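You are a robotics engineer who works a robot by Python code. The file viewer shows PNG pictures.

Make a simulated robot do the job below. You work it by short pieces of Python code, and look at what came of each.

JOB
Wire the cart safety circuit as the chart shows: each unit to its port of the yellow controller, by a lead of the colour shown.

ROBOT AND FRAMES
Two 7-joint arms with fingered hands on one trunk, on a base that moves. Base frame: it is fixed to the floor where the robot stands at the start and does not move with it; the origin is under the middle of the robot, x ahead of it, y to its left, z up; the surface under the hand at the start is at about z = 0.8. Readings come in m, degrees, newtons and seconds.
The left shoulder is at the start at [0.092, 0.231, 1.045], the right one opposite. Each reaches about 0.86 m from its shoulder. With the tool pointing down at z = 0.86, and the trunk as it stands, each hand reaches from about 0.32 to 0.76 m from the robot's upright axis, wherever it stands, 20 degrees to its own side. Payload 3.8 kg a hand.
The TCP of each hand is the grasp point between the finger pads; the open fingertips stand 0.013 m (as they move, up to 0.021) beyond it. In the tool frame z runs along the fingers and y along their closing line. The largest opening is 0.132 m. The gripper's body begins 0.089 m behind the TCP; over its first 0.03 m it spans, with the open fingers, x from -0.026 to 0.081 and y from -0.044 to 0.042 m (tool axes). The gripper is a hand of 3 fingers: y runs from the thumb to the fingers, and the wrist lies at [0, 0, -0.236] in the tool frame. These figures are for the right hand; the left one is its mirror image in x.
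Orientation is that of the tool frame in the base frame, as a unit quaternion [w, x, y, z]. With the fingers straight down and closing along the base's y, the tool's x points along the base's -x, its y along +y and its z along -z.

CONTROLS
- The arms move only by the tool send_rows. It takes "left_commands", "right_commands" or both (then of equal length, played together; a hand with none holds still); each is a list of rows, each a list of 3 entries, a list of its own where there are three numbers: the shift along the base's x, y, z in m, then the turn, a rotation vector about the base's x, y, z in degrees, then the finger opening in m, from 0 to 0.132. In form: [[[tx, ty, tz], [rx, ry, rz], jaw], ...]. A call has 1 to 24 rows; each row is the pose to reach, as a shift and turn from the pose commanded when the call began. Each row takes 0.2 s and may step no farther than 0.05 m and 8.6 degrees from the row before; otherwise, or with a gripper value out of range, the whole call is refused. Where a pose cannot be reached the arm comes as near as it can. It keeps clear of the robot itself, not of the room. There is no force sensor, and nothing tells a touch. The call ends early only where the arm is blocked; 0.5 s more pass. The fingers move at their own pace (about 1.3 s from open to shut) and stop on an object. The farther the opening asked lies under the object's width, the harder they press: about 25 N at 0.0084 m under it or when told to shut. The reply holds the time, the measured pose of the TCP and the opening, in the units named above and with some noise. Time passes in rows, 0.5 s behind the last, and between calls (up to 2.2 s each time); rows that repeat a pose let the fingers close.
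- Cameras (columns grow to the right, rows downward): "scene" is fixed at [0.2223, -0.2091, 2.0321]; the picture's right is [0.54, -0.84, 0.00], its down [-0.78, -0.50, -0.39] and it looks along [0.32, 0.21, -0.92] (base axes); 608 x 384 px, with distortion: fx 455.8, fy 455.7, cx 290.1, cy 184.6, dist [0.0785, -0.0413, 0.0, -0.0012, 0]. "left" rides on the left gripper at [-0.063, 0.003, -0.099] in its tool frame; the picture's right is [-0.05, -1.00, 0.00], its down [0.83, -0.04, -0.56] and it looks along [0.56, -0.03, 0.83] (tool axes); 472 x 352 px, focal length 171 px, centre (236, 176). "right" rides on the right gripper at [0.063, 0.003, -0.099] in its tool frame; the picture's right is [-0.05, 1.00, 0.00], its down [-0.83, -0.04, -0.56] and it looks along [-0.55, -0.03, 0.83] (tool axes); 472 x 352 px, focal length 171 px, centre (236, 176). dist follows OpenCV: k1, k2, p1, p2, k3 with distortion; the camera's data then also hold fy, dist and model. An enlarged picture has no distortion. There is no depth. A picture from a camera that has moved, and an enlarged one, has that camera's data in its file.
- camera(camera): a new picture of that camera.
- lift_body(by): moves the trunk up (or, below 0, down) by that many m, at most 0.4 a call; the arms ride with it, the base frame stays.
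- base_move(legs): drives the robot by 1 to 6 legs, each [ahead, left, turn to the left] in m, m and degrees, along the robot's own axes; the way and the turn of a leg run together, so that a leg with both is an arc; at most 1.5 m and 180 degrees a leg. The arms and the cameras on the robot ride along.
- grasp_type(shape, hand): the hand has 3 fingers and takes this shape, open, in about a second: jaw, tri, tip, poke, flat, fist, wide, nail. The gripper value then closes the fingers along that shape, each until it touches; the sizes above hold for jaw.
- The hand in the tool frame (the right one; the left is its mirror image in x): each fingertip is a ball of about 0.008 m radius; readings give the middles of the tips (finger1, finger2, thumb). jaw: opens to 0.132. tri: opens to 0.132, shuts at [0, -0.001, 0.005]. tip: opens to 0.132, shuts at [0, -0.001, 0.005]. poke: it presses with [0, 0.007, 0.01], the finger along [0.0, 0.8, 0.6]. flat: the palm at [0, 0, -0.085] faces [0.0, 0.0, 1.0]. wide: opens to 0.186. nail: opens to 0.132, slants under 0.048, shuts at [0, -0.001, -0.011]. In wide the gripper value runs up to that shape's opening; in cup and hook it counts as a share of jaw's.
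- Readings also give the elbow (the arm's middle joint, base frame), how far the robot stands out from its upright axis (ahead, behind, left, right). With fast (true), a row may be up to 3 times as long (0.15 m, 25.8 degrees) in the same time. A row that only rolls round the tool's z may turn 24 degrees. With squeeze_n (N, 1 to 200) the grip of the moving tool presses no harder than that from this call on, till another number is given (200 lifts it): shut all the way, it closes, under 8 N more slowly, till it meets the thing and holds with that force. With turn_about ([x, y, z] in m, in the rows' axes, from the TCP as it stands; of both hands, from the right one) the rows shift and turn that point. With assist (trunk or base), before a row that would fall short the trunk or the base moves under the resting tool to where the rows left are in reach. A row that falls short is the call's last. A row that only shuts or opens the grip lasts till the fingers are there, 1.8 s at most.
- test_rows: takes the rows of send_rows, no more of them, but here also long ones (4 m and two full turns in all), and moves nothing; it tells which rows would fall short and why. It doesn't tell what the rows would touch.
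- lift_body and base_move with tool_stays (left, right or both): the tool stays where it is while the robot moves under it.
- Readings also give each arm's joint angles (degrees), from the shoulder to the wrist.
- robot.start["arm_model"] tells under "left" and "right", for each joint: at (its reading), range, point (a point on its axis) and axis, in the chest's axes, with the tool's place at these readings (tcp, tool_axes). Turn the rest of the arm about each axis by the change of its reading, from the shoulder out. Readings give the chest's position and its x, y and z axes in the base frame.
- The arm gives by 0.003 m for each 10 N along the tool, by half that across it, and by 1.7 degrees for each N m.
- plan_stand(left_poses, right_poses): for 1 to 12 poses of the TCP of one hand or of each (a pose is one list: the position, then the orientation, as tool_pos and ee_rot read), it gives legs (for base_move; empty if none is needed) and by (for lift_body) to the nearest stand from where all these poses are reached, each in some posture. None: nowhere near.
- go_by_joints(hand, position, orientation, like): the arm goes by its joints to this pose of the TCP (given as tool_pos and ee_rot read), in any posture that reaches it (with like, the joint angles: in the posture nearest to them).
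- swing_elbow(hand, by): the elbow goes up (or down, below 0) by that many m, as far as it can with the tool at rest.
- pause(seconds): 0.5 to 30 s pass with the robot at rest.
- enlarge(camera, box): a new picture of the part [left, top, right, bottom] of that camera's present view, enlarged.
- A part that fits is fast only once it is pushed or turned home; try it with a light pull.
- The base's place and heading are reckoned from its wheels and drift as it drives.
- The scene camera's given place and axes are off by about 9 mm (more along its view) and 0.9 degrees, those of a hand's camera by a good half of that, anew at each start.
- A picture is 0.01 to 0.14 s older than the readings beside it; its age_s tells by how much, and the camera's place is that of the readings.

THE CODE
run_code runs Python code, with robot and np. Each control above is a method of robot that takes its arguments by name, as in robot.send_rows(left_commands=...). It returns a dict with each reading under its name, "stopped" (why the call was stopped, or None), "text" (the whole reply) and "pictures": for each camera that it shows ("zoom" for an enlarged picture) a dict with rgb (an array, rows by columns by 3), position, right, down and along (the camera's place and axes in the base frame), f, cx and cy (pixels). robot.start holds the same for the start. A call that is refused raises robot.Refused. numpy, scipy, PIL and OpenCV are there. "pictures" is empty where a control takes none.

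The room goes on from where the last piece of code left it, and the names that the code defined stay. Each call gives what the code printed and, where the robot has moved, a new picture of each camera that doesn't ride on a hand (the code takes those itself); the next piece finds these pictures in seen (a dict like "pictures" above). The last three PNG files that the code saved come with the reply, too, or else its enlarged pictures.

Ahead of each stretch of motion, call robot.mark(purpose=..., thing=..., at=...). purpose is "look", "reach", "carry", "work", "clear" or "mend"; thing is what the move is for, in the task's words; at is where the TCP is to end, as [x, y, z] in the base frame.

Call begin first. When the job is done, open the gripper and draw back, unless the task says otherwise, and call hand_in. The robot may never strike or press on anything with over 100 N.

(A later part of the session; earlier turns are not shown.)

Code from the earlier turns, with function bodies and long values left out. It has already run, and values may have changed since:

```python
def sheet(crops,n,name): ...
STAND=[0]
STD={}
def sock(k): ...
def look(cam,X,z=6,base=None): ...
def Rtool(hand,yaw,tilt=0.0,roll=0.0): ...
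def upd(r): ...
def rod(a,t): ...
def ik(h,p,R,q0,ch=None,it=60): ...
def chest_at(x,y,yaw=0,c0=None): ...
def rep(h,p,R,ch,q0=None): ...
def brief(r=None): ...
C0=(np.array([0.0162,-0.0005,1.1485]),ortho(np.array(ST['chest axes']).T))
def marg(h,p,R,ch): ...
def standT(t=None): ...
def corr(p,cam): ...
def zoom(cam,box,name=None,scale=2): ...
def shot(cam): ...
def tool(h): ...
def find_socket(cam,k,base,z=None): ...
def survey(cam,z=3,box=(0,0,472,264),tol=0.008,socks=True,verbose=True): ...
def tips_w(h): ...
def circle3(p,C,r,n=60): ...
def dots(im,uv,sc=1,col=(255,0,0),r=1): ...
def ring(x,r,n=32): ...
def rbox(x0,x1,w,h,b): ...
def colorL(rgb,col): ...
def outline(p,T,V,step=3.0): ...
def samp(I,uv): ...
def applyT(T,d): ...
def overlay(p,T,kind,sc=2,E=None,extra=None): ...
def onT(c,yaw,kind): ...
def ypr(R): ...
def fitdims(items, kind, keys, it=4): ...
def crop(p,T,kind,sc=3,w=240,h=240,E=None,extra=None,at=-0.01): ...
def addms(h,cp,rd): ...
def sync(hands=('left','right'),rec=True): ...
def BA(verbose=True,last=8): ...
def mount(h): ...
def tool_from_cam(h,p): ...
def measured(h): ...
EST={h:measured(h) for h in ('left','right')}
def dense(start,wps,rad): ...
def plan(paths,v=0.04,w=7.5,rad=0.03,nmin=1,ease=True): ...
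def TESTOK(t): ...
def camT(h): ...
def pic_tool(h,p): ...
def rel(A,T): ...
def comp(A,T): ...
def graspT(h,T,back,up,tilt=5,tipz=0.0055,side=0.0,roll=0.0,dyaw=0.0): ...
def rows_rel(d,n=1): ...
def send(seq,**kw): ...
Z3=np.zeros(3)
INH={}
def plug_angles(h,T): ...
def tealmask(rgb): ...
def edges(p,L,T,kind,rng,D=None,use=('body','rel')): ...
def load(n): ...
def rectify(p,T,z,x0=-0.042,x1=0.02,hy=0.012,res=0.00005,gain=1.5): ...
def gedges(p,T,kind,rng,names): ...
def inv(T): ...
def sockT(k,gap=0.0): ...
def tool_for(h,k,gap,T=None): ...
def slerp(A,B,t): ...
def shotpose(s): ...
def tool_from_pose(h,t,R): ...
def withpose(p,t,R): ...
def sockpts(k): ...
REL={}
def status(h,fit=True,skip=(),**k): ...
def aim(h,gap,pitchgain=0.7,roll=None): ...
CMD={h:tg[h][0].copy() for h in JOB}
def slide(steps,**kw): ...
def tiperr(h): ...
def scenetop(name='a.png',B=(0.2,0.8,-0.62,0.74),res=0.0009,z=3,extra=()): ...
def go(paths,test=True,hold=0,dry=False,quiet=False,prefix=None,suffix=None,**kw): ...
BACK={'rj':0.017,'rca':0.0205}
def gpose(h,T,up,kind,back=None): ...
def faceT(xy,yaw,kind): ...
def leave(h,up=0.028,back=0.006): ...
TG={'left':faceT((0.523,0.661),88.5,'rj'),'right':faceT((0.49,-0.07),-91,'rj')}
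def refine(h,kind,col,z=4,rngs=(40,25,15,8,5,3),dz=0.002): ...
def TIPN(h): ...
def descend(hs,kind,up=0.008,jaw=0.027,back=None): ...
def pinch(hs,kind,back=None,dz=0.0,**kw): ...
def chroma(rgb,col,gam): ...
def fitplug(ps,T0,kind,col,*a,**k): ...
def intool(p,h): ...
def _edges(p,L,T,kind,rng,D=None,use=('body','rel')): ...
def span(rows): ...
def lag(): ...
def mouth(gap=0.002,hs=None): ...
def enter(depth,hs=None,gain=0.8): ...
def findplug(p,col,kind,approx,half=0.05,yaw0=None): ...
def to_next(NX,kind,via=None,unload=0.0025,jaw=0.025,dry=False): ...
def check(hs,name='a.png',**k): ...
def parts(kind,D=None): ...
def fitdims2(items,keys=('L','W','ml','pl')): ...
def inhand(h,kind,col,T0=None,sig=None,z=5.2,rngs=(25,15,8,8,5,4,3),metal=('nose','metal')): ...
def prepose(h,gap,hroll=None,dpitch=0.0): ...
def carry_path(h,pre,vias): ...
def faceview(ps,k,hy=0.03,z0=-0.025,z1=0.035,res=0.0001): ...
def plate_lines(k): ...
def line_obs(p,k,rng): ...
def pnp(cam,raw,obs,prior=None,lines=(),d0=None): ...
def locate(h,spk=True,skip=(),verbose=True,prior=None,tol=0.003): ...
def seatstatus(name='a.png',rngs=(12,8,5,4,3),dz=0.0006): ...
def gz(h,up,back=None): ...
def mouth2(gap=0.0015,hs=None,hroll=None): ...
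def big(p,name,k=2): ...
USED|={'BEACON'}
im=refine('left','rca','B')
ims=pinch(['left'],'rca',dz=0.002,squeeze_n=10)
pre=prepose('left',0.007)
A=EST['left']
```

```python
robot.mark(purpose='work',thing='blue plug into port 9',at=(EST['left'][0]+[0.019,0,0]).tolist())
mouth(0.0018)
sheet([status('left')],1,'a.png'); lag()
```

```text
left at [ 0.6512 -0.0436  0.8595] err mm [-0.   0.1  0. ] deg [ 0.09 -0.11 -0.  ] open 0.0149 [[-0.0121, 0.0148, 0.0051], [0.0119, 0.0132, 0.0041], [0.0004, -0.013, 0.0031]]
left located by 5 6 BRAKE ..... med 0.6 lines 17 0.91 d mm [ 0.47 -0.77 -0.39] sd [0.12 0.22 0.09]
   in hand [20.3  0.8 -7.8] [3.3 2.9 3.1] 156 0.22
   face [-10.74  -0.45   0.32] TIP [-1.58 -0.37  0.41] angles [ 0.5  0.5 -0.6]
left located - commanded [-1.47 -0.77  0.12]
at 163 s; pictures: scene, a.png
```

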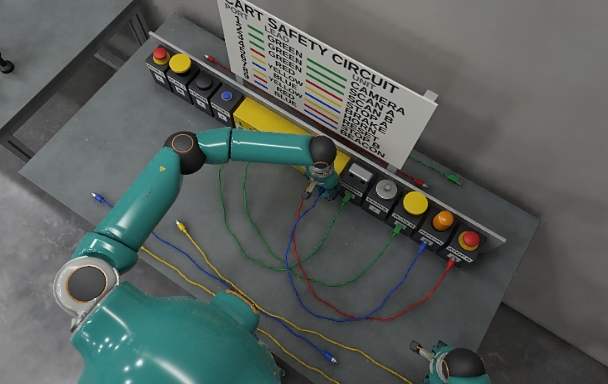

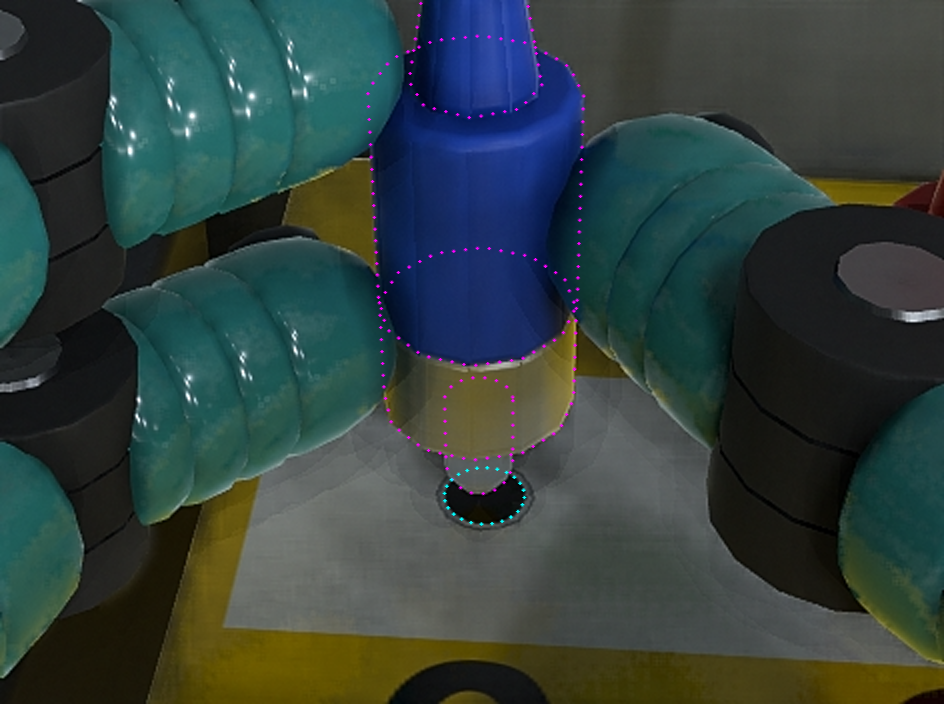

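```python
enter(0.0095,gain=0.9)
seatstatus()
```

```text
left at [ 0.6607 -0.0459  0.8603] err mm [-1.9 -1.6  1.1] deg [ 0.05  0.21 -0.08] open 0.0137 [[-0.0115, 0.0144, 0.005], [0.0123, 0.0116, 0.0054], [0.0005, -0.0119, 0.0039]]
left located by 5 6 7 BRAKE ..... med 0.5 lines 12 1.08 d mm [-0.8   0.76  1.12] sd [0.11 0.18 0.08]
   in hand [19.1  1.5 -9. ] [7.3 3.1 3.9] 127 0.34
   face [-3.77 -0.71  0.18] TIP [ 5.36 -0.01  0.21] angles [4.4 0.2 0.4]
   DEPTH INDEX -3.61
left located - commanded [-4.31 -2.08  1.64]
at 165 s; pictures: scene, a.png
```

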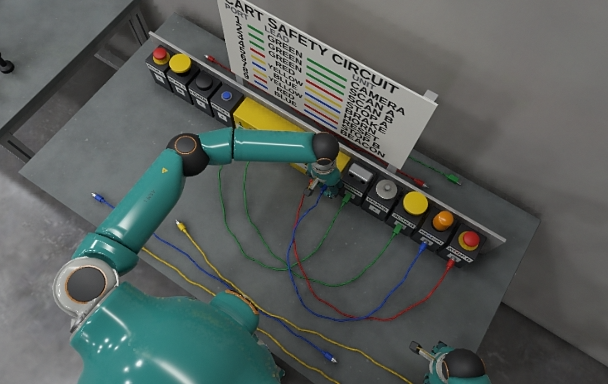

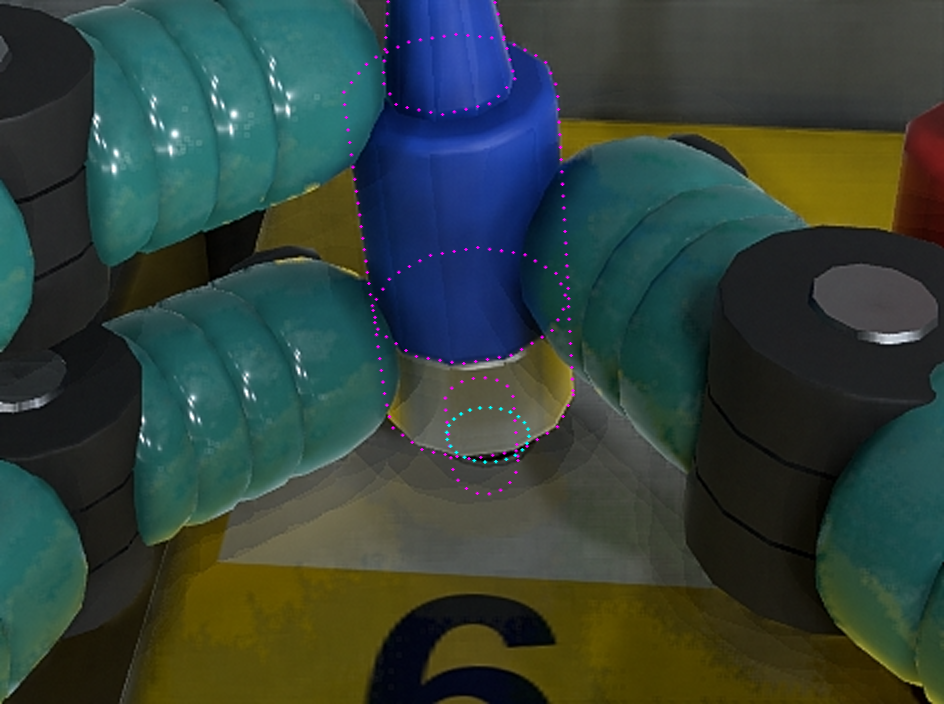

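```python
r3=lambda a:np.array([0,0,a])
slide({'left':[(0,0.0003,0,0,r3(-1)),(0.0015,0.0007,0,0,r3(-2)),(0.0035,0.001,0,0,r3(-3)),(0.0055,0.001,0,0,r3(-3)),(0.007,0.001,0,0,r3(-3))]},squeeze_n=17)
seatstatus()
```

```text
left at [ 0.6646 -0.045   0.8592] err mm [-2.  -0.3 -1.5] deg [ 0.09 -0.15 -0.28] open 0.0138 [[-0.0115, 0.0144, 0.005], [0.0122, 0.0122, 0.0039], [-0.0004, -0.0121, 0.0024]]
left located by 5 6 7 BRAKE ..... med 0.4 lines 10 1.05 d mm [0.53 1.   0.43] sd [0.11 0.17 0.08]
   in hand [18.6  1.5 -8.5] [7.8 3.1 5. ] 111 0.24
   face [ 0.89 -0.27 -0.32] TIP [10.04 -0.   -0.28] angles [1.7 0.3 1.7]
   DEPTH INDEX 0.62
left located - commanded [-6.22 -1.65  0.52]
at 166 s; pictures: scene, a.png
```

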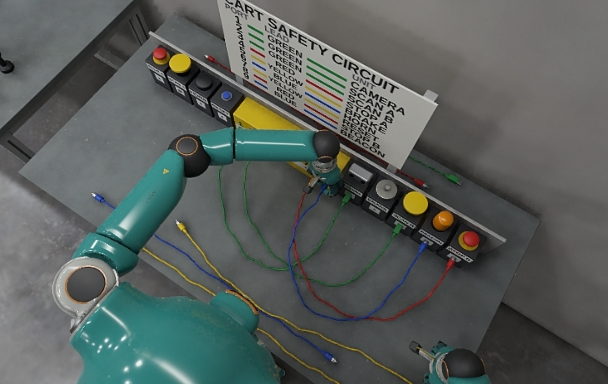

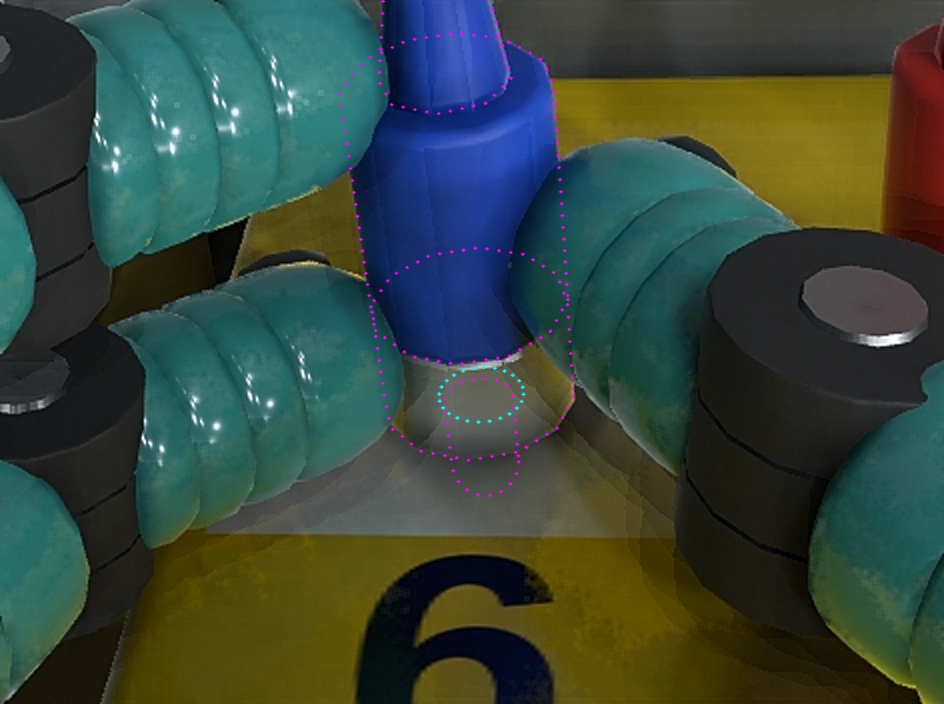

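```python
slide({'left':[(0.0008,0,0),(-0.003,-0.0005,0),(-0.0066,-0.001,0)]})
seatstatus()
T=scenetop('b.png',B=(0.2,0.74,-0.62,0.62),res=0.0008,z=4)
```

```text
left at [ 0.6639 -0.0442  0.8602] err mm [5.8 0.8 0.5] deg [ 0.1  -0.45  0.12] open 0.0137 [[-0.0115, 0.0144, 0.005], [0.0122, 0.0122, 0.0039], [-0.0004, -0.0121, 0.0024]]
left located by 5 6 7 BRAKE ..... med 0.4 lines 10 1.02 d mm [-0.68  0.01 -0.75] sd [0.11 0.17 0.08]
   in hand [19.4  1.4 -8.5] [7.4 3.1 5.7] 109 0.27
   face [ 0.84 -0.21 -0.06] TIP [9.99 0.02 0.05] angles [1.5 0.7 2.3]
   DEPTH INDEX 0.79
left located - commanded [-0.51 -0.52  0.71]
at 167 s; pictures: scene, a.png, b.png
```

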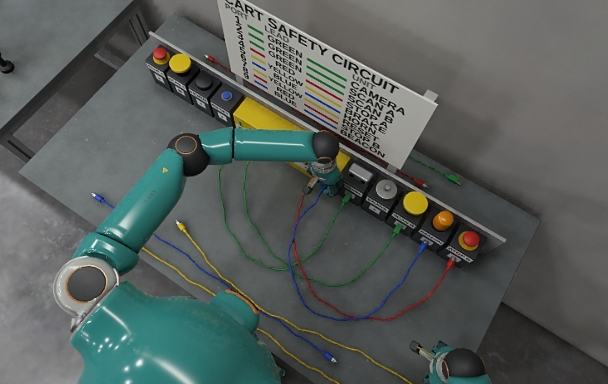

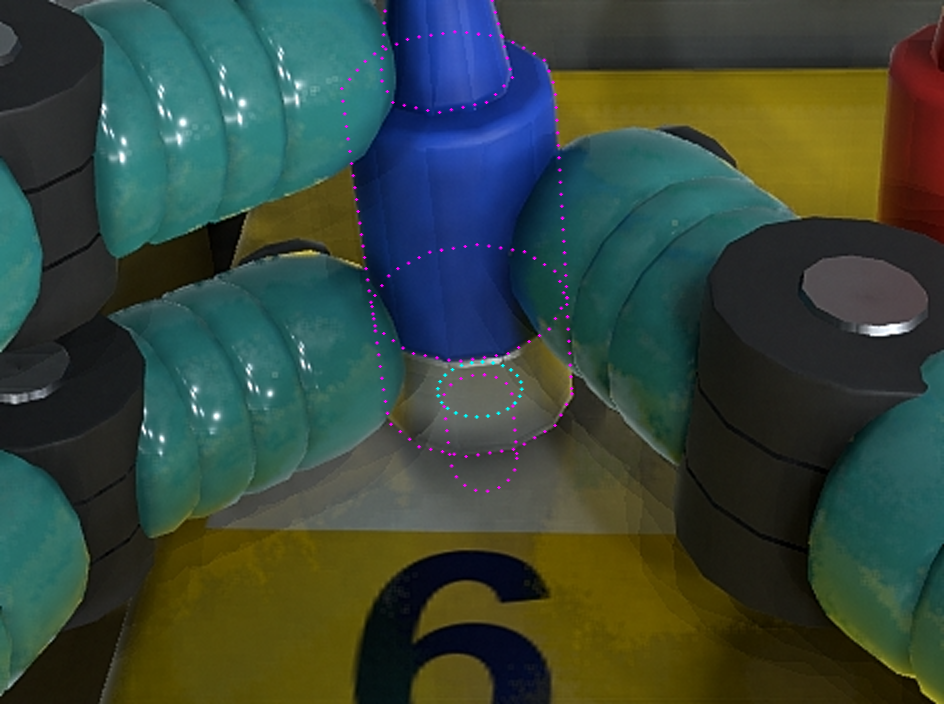

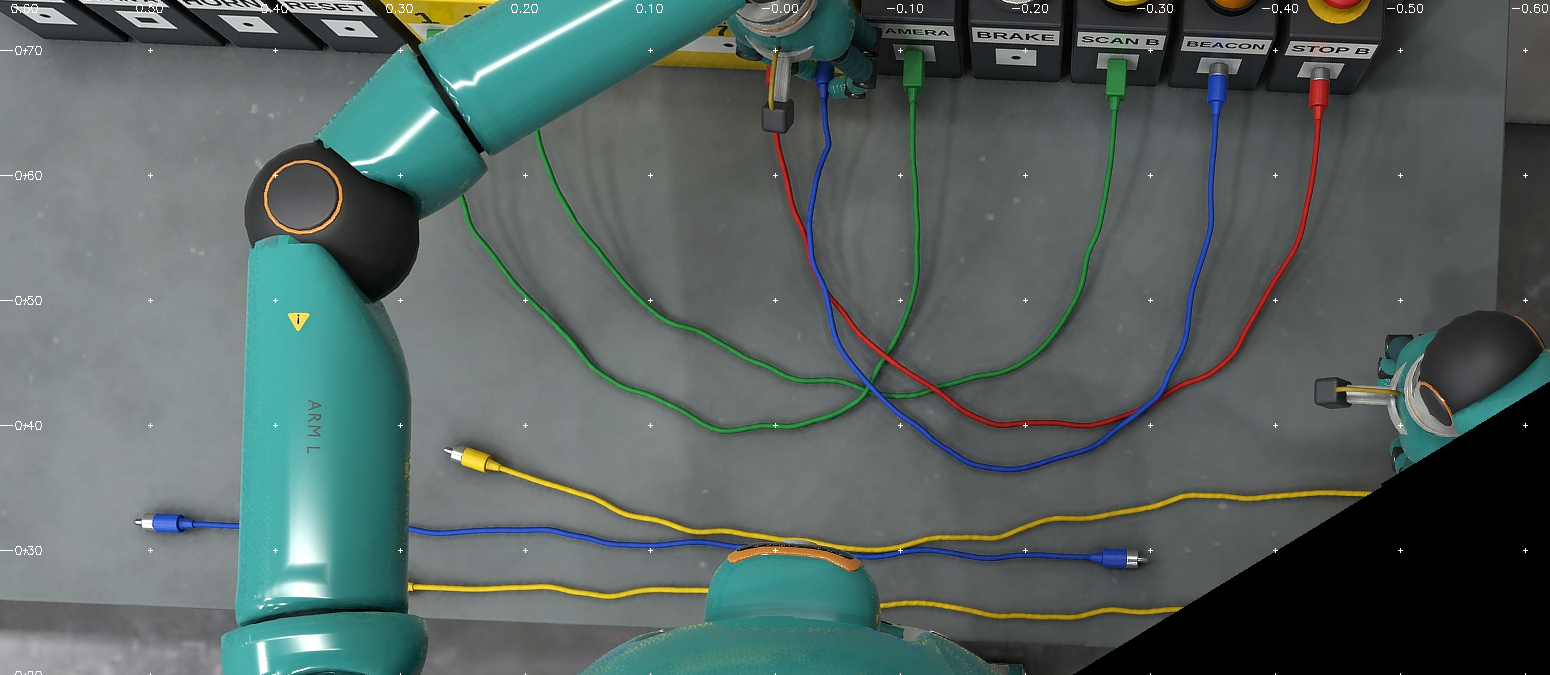

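```python
USED|={'9'}
NX={}
NX['left']=findplug(look('scene',np.r_[0.372,0.245,0.8]),'Y','rca',(0.372,0.245))
p=look('right',np.r_[0.345,-0.51,0.805],2.5); big(p,'a.png')
NX['right']=findplug(p,'Y','rca',(0.345,-0.51))
def insp(h,k,yawoff=0): 
    s=sock(k); return s+[-0.021,0.001,0.009],Rtool(h,-2.5+yawoff,3,0)
for bx,by in [(0.093,-0.05),(0.07,-0.06),(0.05,-0.06),(0.03,-0.06),(0.05,-0.02),(0.05,-0.1)]:
    ch=chest_at(bx,by,0,C0)
    print(bx,by,[round(marg(h,*g,ch)) for h,g in [('left',gpose('left',NX['left'],0.01,'rca')),('right',gpose('right',NX['right'],0.01,'rca')),('left',insp('left','5',-5)),('right',insp('right','BRAKE',3))]])
```

```text
found Y [0.378  0.2557 0.8061] yaw 71.3 50 0.18
found Y [ 0.344  -0.5235  0.8061] yaw -92.0 41 0.16
0.093 -0.05 [-22, 9, 34, 36]
0.07 -0.06 [2, 11, 29, 31]
0.05 -0.06 [6, 14, 24, 26]
0.03 -0.06 [10, 17, 18, 21]
0.05 -0.02 [5, 20, 22, 27]
0.05 -0.1 [8, 9, 25, 24]
at 167 s; pictures: a.png
```

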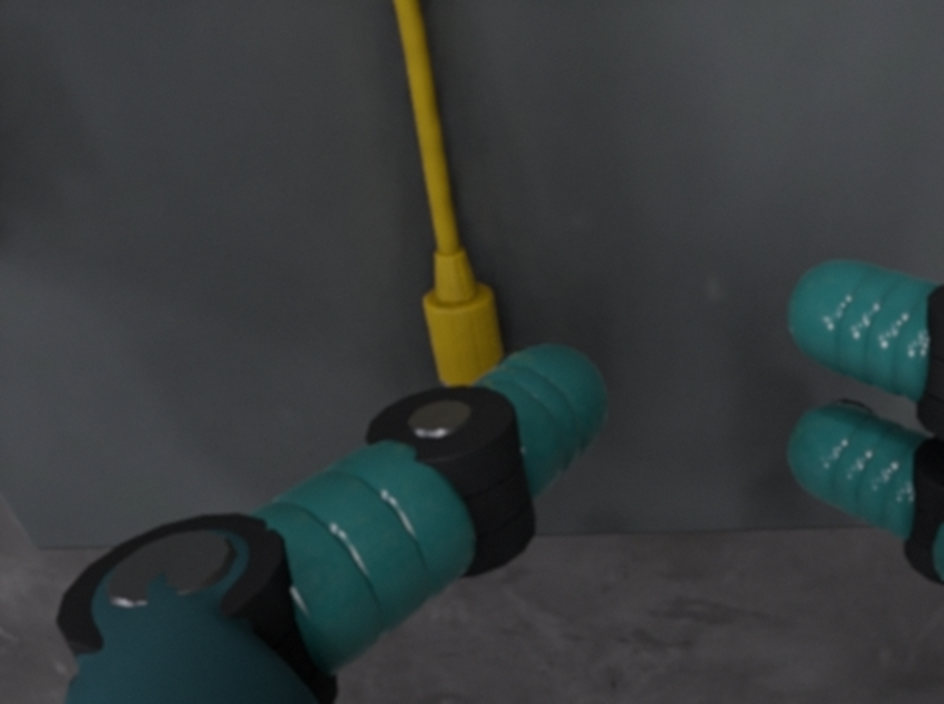

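```python
DB=np.array([0.055,0,0])
for h in ('left','right'): pass
EST['right']=measured('right')
g={h:gpose(h,NX[h],0.05,'rca') for h in NX}
A=EST['left']; B=EST['right']
P={'left':[(A[0]+[-0.007,-0.001,0.028],A[1],0.022),(np.array([0.56,0.07,0.905]),slerp(A[1],g['left'][1],0.4),0.027),(g['left'][0]+DB+[0.01,-0.02,0.02],slerp(A[1],g['left'][1],0.94),0.027),(g['left'][0]+DB,g['left'][1],0.027)],
   'right':[(g['right'][0]+DB,g['right'][1],0.027)]}
robot.mark(purpose='reach',thing='yellow lead (BRAKE to port 5)',at=gpose('left',NX['left'],0.01,'rca')[0].tolist())
u=np.array([0.001,-0.001,0])
go(P,prefix={'left':[(u*[1,0,0],0.0),(u,0.021)],'right':[(Z3,0.027),(Z3,0.027)]},v=0.04,rad=0.02)
def drive(legs,**kw):
    r=upd(robot.base_move(legs=legs,**kw)); STD[STAND[0]+1]=STD[STAND[0]].copy(); STAND[0]+=1; sync(); brief(); return r
drive([[-0.055,0,0]])
for c in ('left','right'): survey(c,verbose=True,socks=False)
BA(last=2)
TG.update(NX); COL='Y'; KIND='rca'; JOB={'left':'5','right':'BRAKE'}
ims=[refine(h,'rca','Y') for h in ('left','right')]; sheet(ims,2,'a.png')
```

```text
left 16 rows; at [0.4296 0.2374 0.8516] err mm [ 2.9 -0.4 -2.4] deg [-0.24  0.26  0.09] open 0.0278
right 16 rows; at [ 0.3999 -0.5056  0.8562] err mm [ 0.3 -1.1  2.1] deg [-0.07  0.17  0.06] open 0.0265
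left [0.3727 0.2376 0.8522] open 0.0278 q [ 78  88 -77 137  78 -73  50] elbow [0.23 0.48 1.18]
right [ 0.3451 -0.5041  0.8571] open 0.0265 q [ 63 114 -74 127  88 -57  35] elbow [ 0.11 -0.59  1.26]
base [0.041, -0.0495, -0.1] chest [0.0469, -0.0498, 1.151] [0.9623, 0.0008, -0.2718] trunk [-0.447, 0.035] t 172.4 stopped None
left specks 17 matched 12 offset [0.0019 0.0021]
right specks 5 matched 3 offset [-0.0026  0.0011]
scene mm [-6.84 -2.8  11.05] deg [ 1.18 -0.56 -1.22] sd [1.14 1.4  1.91] [0.05 0.05 0.07]
left mm [ 0.62 -4.03 -3.53] deg [ 0.33 -0.24  0.11] sd [0.46 1.14 1.42] [0.03 0.05 0.06]
right mm [ 0.86  1.55 -2.56] deg [-0.43  0.1   0.24] sd [0.52 1.13 1.45] [0.04 0.05 0.06]
{'zt': 0.7986, 'x0': 0.6841, 'th': -0.0431, 'zs': 0.8508} sd [0.0018 0.0006 0.0013 0.0018] {1: array([-0.0001,  0.0005, -0.0013]), 2: array([-0.0004,  0.0008, -0.0013])}
10 left 12 med 0.77 max 9.1 [-0.21  0.59 -0.68] [ 0.05  0.06 -0.  ]
11 right 3 med 0.57 max 0.7 [-0.24 -0.85  1.2 ] [ 0.03 -0.02  0.05]
left plug [0.3777 0.2554 0.8053] yaw 71.4 150 0.19 tips in plug frame mm [[-31.0, -23.5, 40.3], [-7.0, -23.4, 40.8], [-19.0, 21.4, 41.0]]
right plug [ 0.3436 -0.5243  0.806 ] yaw -92.5 152 0.24 tips in plug frame mm [[-31.1, 21.9, 46.2], [-7.1, 22.1, 46.9], [-18.9, -21.5, 46.8]]
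at 172 s; pictures: scene, a.png
```

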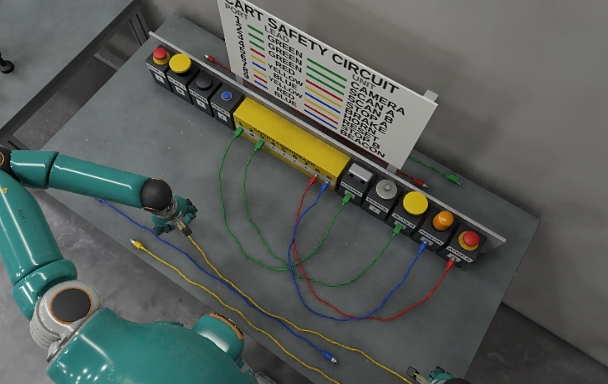

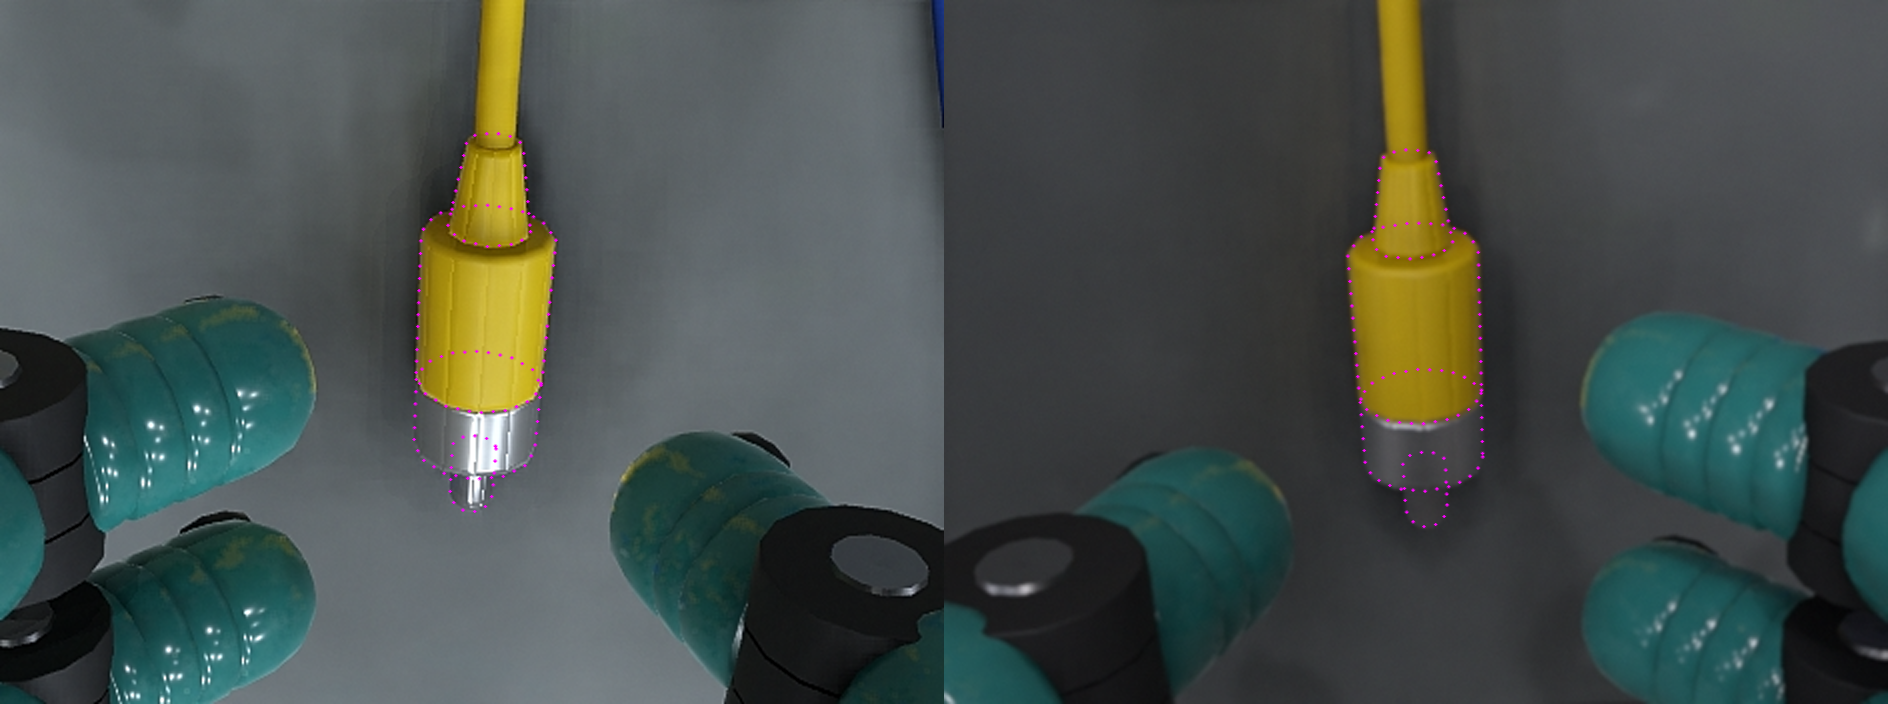

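```python
BACK['rca']=0.019
descend(['left','right'],'rca',up=0.0078)
ims=[refine(h,'rca','Y') for h in ('left','right')]; sheet(ims,2,'a.png'); print(CMD)
```

```text
left 6 rows; at [0.3725 0.2378 0.8147] err mm [1.  0.6 3.5] deg [ 0.08  0.07 -0.16] open 0.0285
right 6 rows; at [ 0.3438 -0.5045  0.8147] err mm [-0.5  0.5  2.8] deg [ 0.12  0.11 -0.15] open 0.0272
left plug [0.3783 0.2551 0.8068] yaw 71.4 171 0.22 tips in plug frame mm [[-30.6, -22.4, 2.5], [-6.6, -22.4, 3.1], [-18.7, 23.1, 3.0]]
right plug [ 0.3425 -0.5241  0.8052] yaw -92.4 180 0.32 tips in plug frame mm [[-30.8, 22.6, 3.8], [-6.8, 22.5, 4.4], [-19.1, -21.7, 4.4]]
{'left': array([0.3714, 0.2372, 0.8112]), 'right': array([ 0.3443, -0.505 ,  0.8119])}
at 174 s; pictures: scene, a.png
```

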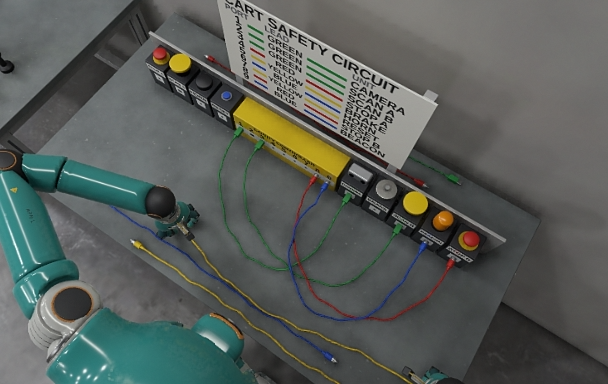

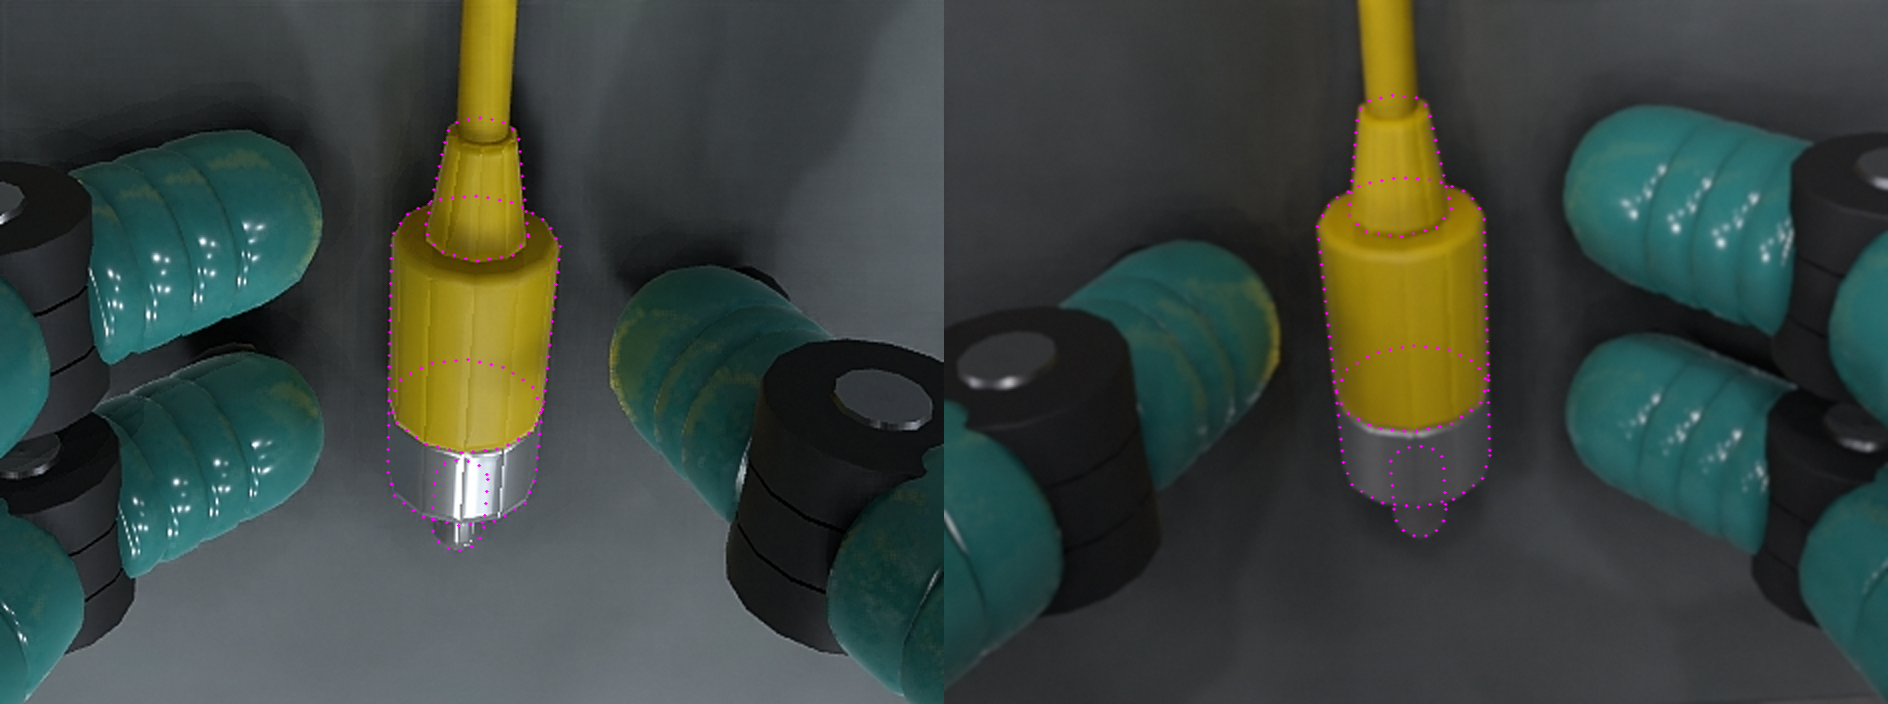

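```python
def lift(hs,up=0.04,inw=0.012,fw=0.004,f=0.04,**kw):
    for h in hs: EST[h]=(CMD[h].copy(),EST[h][1])
    pre={h:prepose(h,0.008) for h in hs}
    P={h:[(EST[h][0]+[0,0,0.014],EST[h][1],0),(EST[h][0]+[fw,-inw*(1 if h=='left' else -1),up],slerp(EST[h][1],pre[h][1],f),0)] for h in hs}
    return go(P,v=0.013,rad=0.008,prefix={h:[(Z3,0.0)] for h in hs},test=False,**kw)
ims=pinch(['left','right'],'rca',squeeze_n=10); sheet(ims,2,'b.png')
robot.mark(purpose='carry',thing='yellow lead to port 5 and BRAKE',at=prepose('left',0.008)[0].tolist())
lift(['left','right'],up=0.045,inw=0.008)
check(['left','right'])
```

```text
left correction [-0. -0.  0.]
right correction [-0.9  0.1  0. ]
left at [0.3717 0.2369 0.8131] err mm [-0.5 -0.4 -1.7] deg [ 0.02 -0.19  0.01] open 0.0166 [[-0.0122, 0.0145, 0.0041], [0.012, 0.0142, 0.0041], [-0.0002, -0.0124, 0.0017]]
right at [ 0.3443 -0.5042  0.8124] err mm [ 1.1  0.6 -2.1] deg [ 0.08 -0.08 -0.01] open 0.0205 [[0.012, 0.014, 0.0034], [-0.0114, 0.0143, 0.0039], [-0.0004, -0.0141, 0.0007]]
left in hand [18.5 -0.1 -6.1] [1.7 0.6 2.8] 157 0.25 tips [[-30.7, -13.4, 1.9], [-6.6, -13.8, 3.8], [-18.1, 13.2, 3.9]]
right in hand [19.4  0.  -6.4] [-0.8  3.  -1.7] 171 0.43 tips [[-31.1, 13.4, 4.0], [-7.7, 14.0, 4.3], [-18.4, -14.6, 6.3]]
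left 7 rows; at [0.3761 0.2301 0.8565] err mm [0.7 0.9 0.3] deg [ 0.01 -0.04  0.16] open 0.0118
right 7 rows; at [ 0.348  -0.498   0.8552] err mm [ 0.7 -1.1 -1.6] deg [-0.09 -0.24 -0.11] open 0.0157
left in hand [20.1  0.5 -8.3] [1.8 2.7 4.9] 167 0.43 open 0.0118 tips [[-31.7, -13.5, 4.9], [-8.1, -13.1, 6.1], [-19.6, 14.1, 4.7]]
right in hand [20.  -0.2 -7.7] [-1.3  5.9 -1. ] 171 0.47 open 0.0157 tips [[-31.3, 12.0, 6.0], [-7.2, 14.1, 5.4], [-19.0, -14.1, 6.3]]
at 177 s; pictures: scene, b.png, a.png
```

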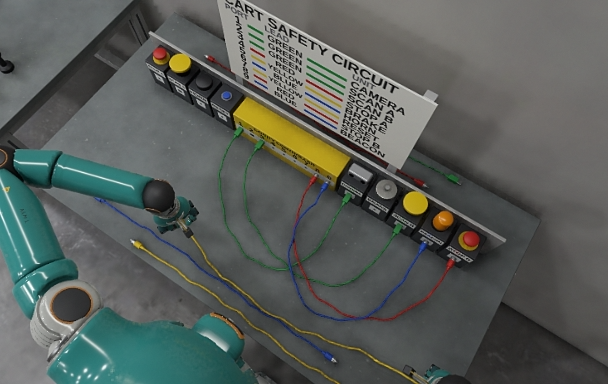

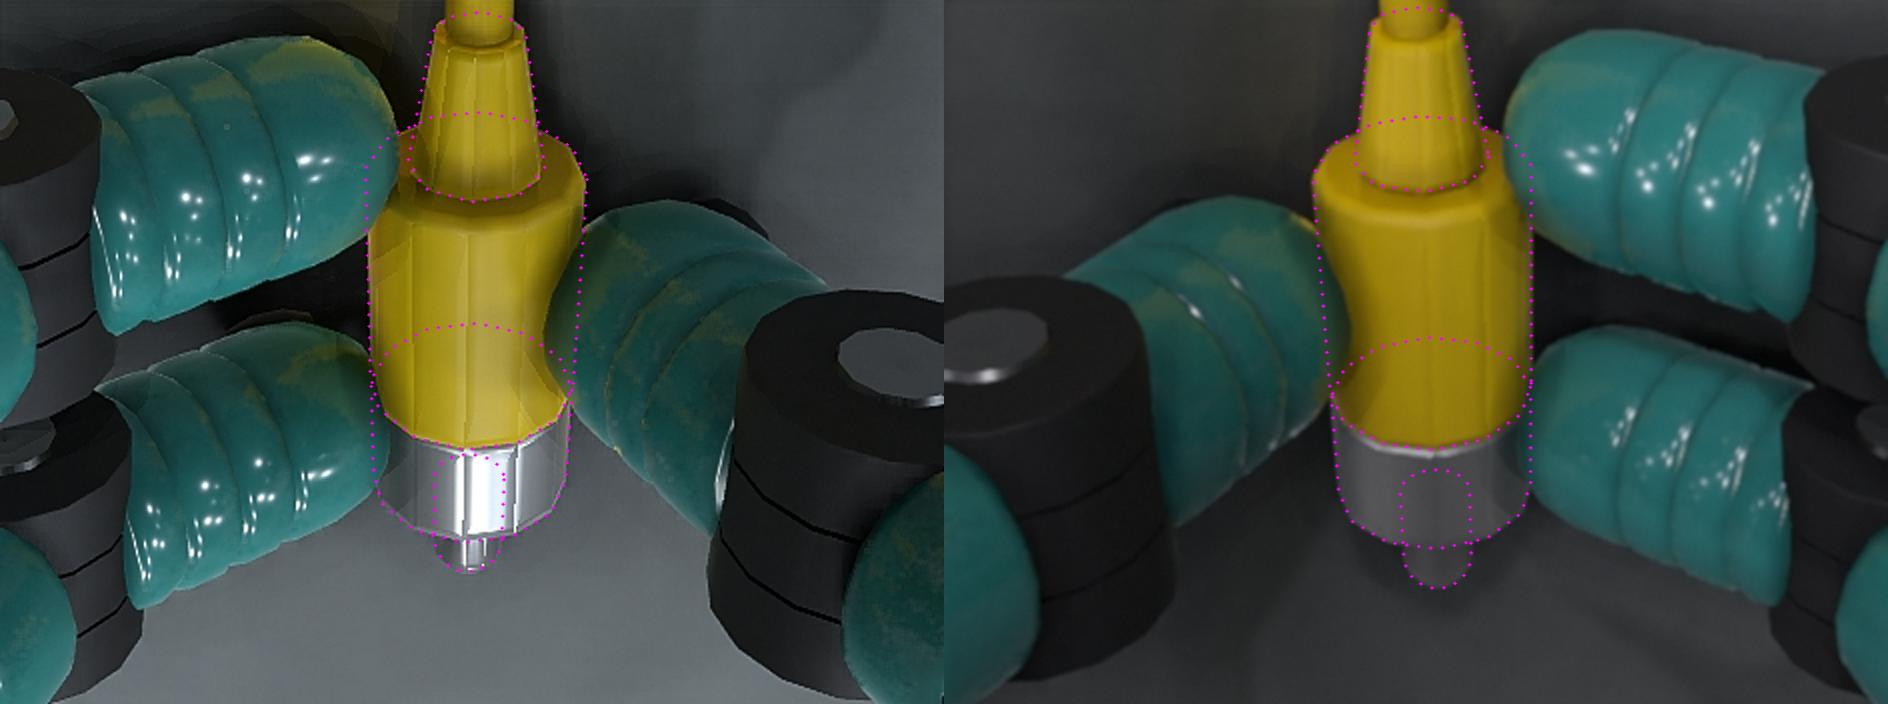

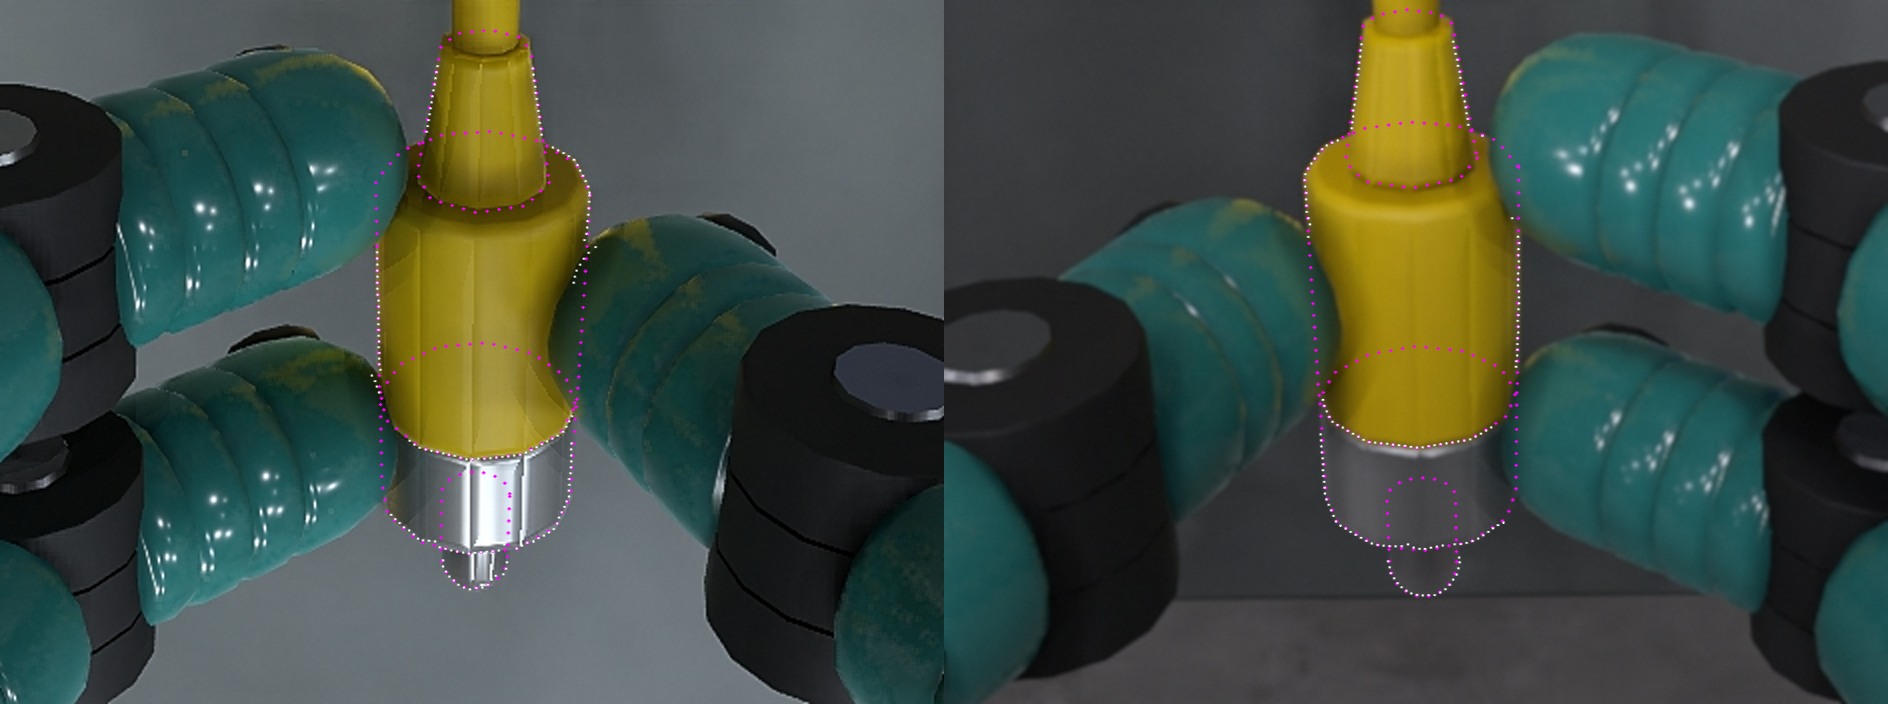

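```python
pre={h:prepose(h,0.008) for h in JOB}
for h in JOB: print(h,pre[h][0],ypr(pre[h][1]))
P={'left':carry_path('left',pre['left'],[(0.40,0.215,0.925,0.03),(0.47,0.205,0.955,0.15),(0.53,0.165,0.94,0.5),(0.57,0.12,0.905,0.82)]),
   'right':carry_path('right',pre['right'],[(0.385,-0.485,0.94,0.03),(0.47,-0.45,0.955,0.15),(0.53,-0.31,0.94,0.5),(0.565,-0.215,0.905,0.82)])}
rows=go(P,v=0.028,rad=0.03,dry=True); span(rows)
```

```text
left [0.6517 0.1045 0.86  ] [ -4.132    2.4864 176.9169]
right [ 0.6392 -0.1919  0.8599] [178.7688  -0.8656 176.9063]
21 rows; test: every row is in reach
left fingertips at the last pose, as now bent (base frame): [[0.64, 0.091, 0.856], [0.664, 0.091, 0.857], [0.654, 0.119, 0.857]]
right fingertips at the last pose, as now bent (base frame): [[0.629, -0.178, 0.854], [0.653, -0.177, 0.855], [0.64, -0.205, 0.854]]
span [0.72 0.72 0.71 0.7  0.69 0.67 0.66 0.63 0.59 0.56 0.52 0.49 0.45 0.42 0.38 0.35 0.32 0.3  0.3  0.3  0.3 ]
at 177 s; pictures: scene
```

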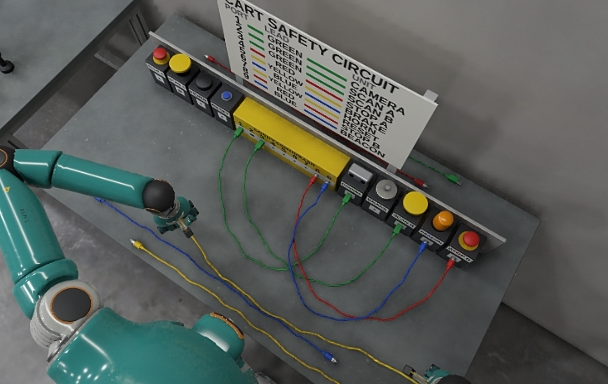

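```python
go(P,v=0.028,rad=0.03,test=False)
INH0={h:INH[h] for h in JOB}
sheet([status(h,rngs=(12,8,5,4,3)) for h in JOB],2,'a.png'); lag()
```

```text
left 21 rows; at [0.6538 0.1058 0.8619] err mm [2.  1.3 1.9] deg [-0.22 -0.12  0.03] open 0.0101
right 21 rows; at [ 0.6397 -0.1924  0.8581] err mm [ 0.5 -0.5 -1.8] deg [0.17 0.08 0.43] open 0.0151
left located by 2 5 ... med 1.3 lines 21 0.12 d mm [-1.2  -1.22 -0.2 ] sd [0.25 0.21 0.21]
   in hand [19.9  0.7 -9. ] [3.  2.1 1.8] 124 0.44
   face [-16.06   1.14   0.62] TIP [-6.91  1.34  0.54] angles [ 1.2 -0.5 -1.3]
right located by BRAKE .... med 0.8 lines 26 0.21 d mm [ 1.1  -0.36  0.11] sd [0.21 0.13 0.13]
   in hand [20.5 -0.2 -8.6] [-1.4  4.6 -1.4] 156 0.32
   face [-15.73  -0.84  -2.05] TIP [-6.57 -0.79 -2.  ] angles [0.3 0.3 1.8]
left located - commanded [1.27 0.89 1.32]
right located - commanded [ 1.05 -1.07 -1.09]
at 182 s; pictures: scene, a.png
```

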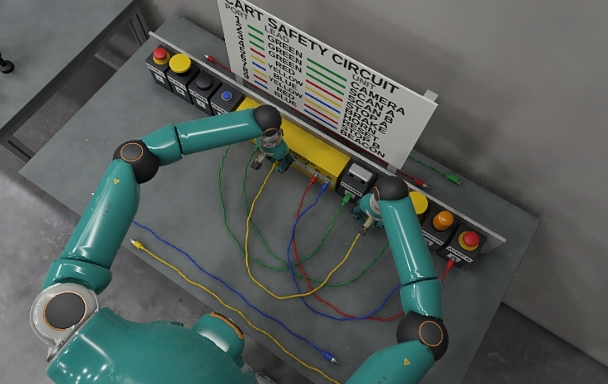

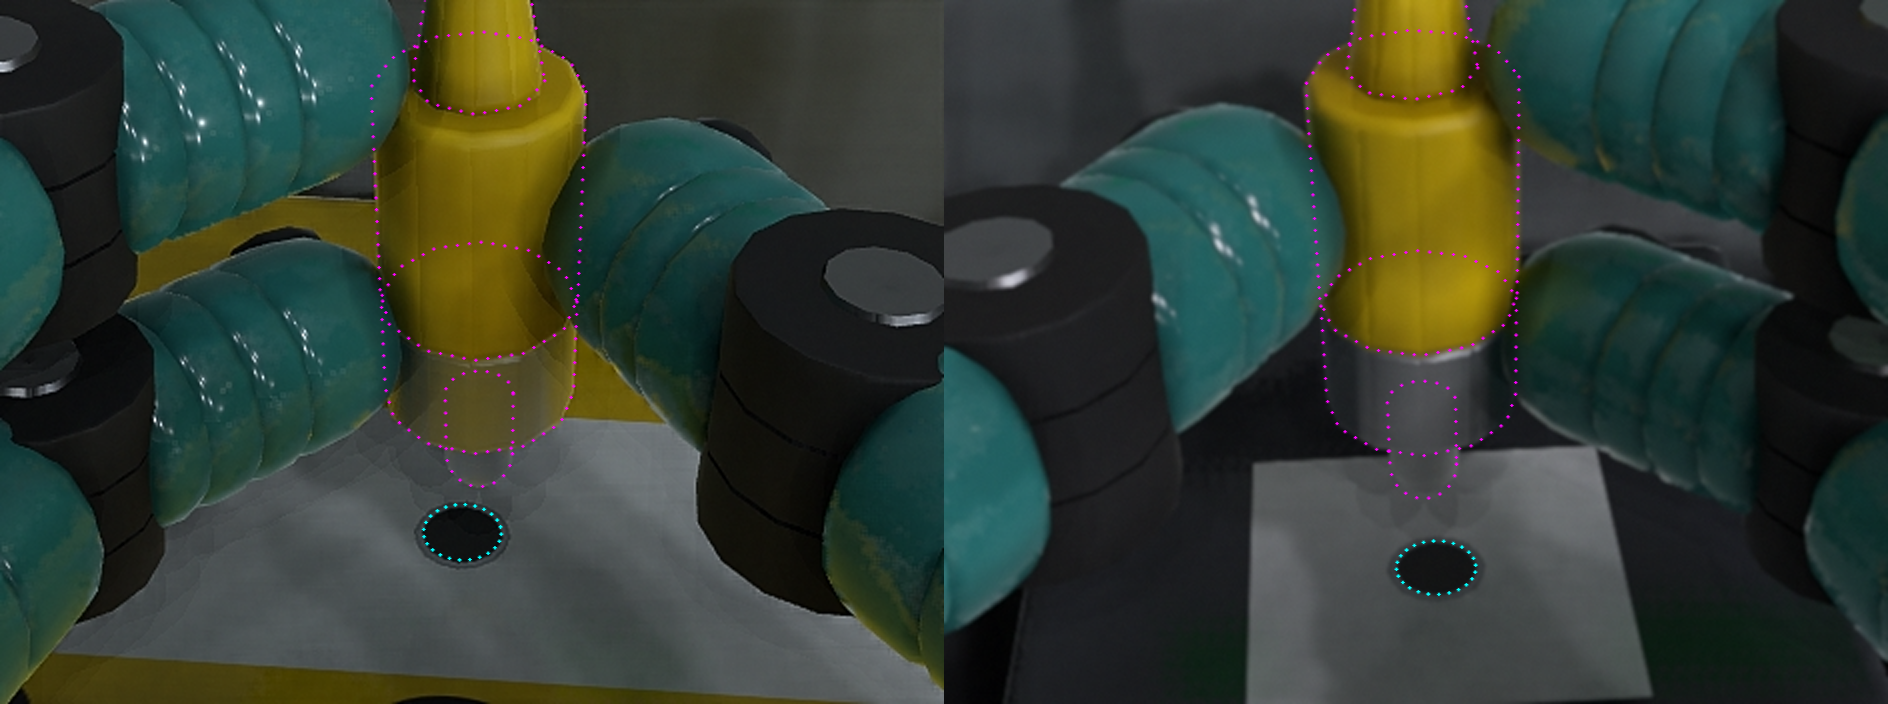

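```python
INH['left']=((INH['left'][0]+INH0['left'][0])/2,INH['left'][1]); REL['left']=rel(sockT('5'),comp(EST['left'],INH['left'])); print(tiperr('left'))
robot.mark(purpose='work',thing='yellow plugs into port 5 and BRAKE',at=(EST['left'][0]+[0.017,0,0]).tolist())
mouth(0.0016)
sheet([status('left',fit=False),status('right',rngs=(8,5,4,3))],2,'a.png'); lag()
```

```text
[-0.0068  0.0012  0.0009]
left at [0.6579 0.104  0.8592] err mm [-0.2  0.2 -1.2] deg [ 0.06 -0.03 -0.  ] open 0.0101 [[-0.0129, 0.0127, 0.0042], [0.0117, 0.0132, 0.0058], [0.0, -0.0134, 0.0042]]
right at [ 0.644  -0.1915  0.8602] err mm [-1.2  0.9 -0.6] deg [-0.04 -0.11 -0.07] open 0.0151 [[0.0118, 0.0126, 0.0041], [-0.0112, 0.0135, 0.0044], [0.0001, -0.0138, 0.0031]]
left located by 2 5 .... med 1.1 lines 20 0.29 d mm [-0.32 -0.98  1.36] sd [0.22 0.2  0.18]
   face [-11.04  -0.59  -0.75] TIP [-1.89 -0.38 -0.83] angles [ 1.3 -0.6 -1.3]
right located by BRAKE .... med 0.8 lines 26 0.32 d mm [0.43 0.09 0.32] sd [0.23 0.15 0.17]
   in hand [20.5 -0.2 -8.8] [-1.3  3.7 -1.7] 165 0.44
   face [-11.98   0.54  -0.12] TIP [-2.83  0.59 -0.19] angles [ 0.3 -0.4  1.5]
left located - commanded [1.   0.49 0.52]
right located - commanded [-0.15 -0.47 -0.98]
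at 183 s; pictures: scene, a.png
```

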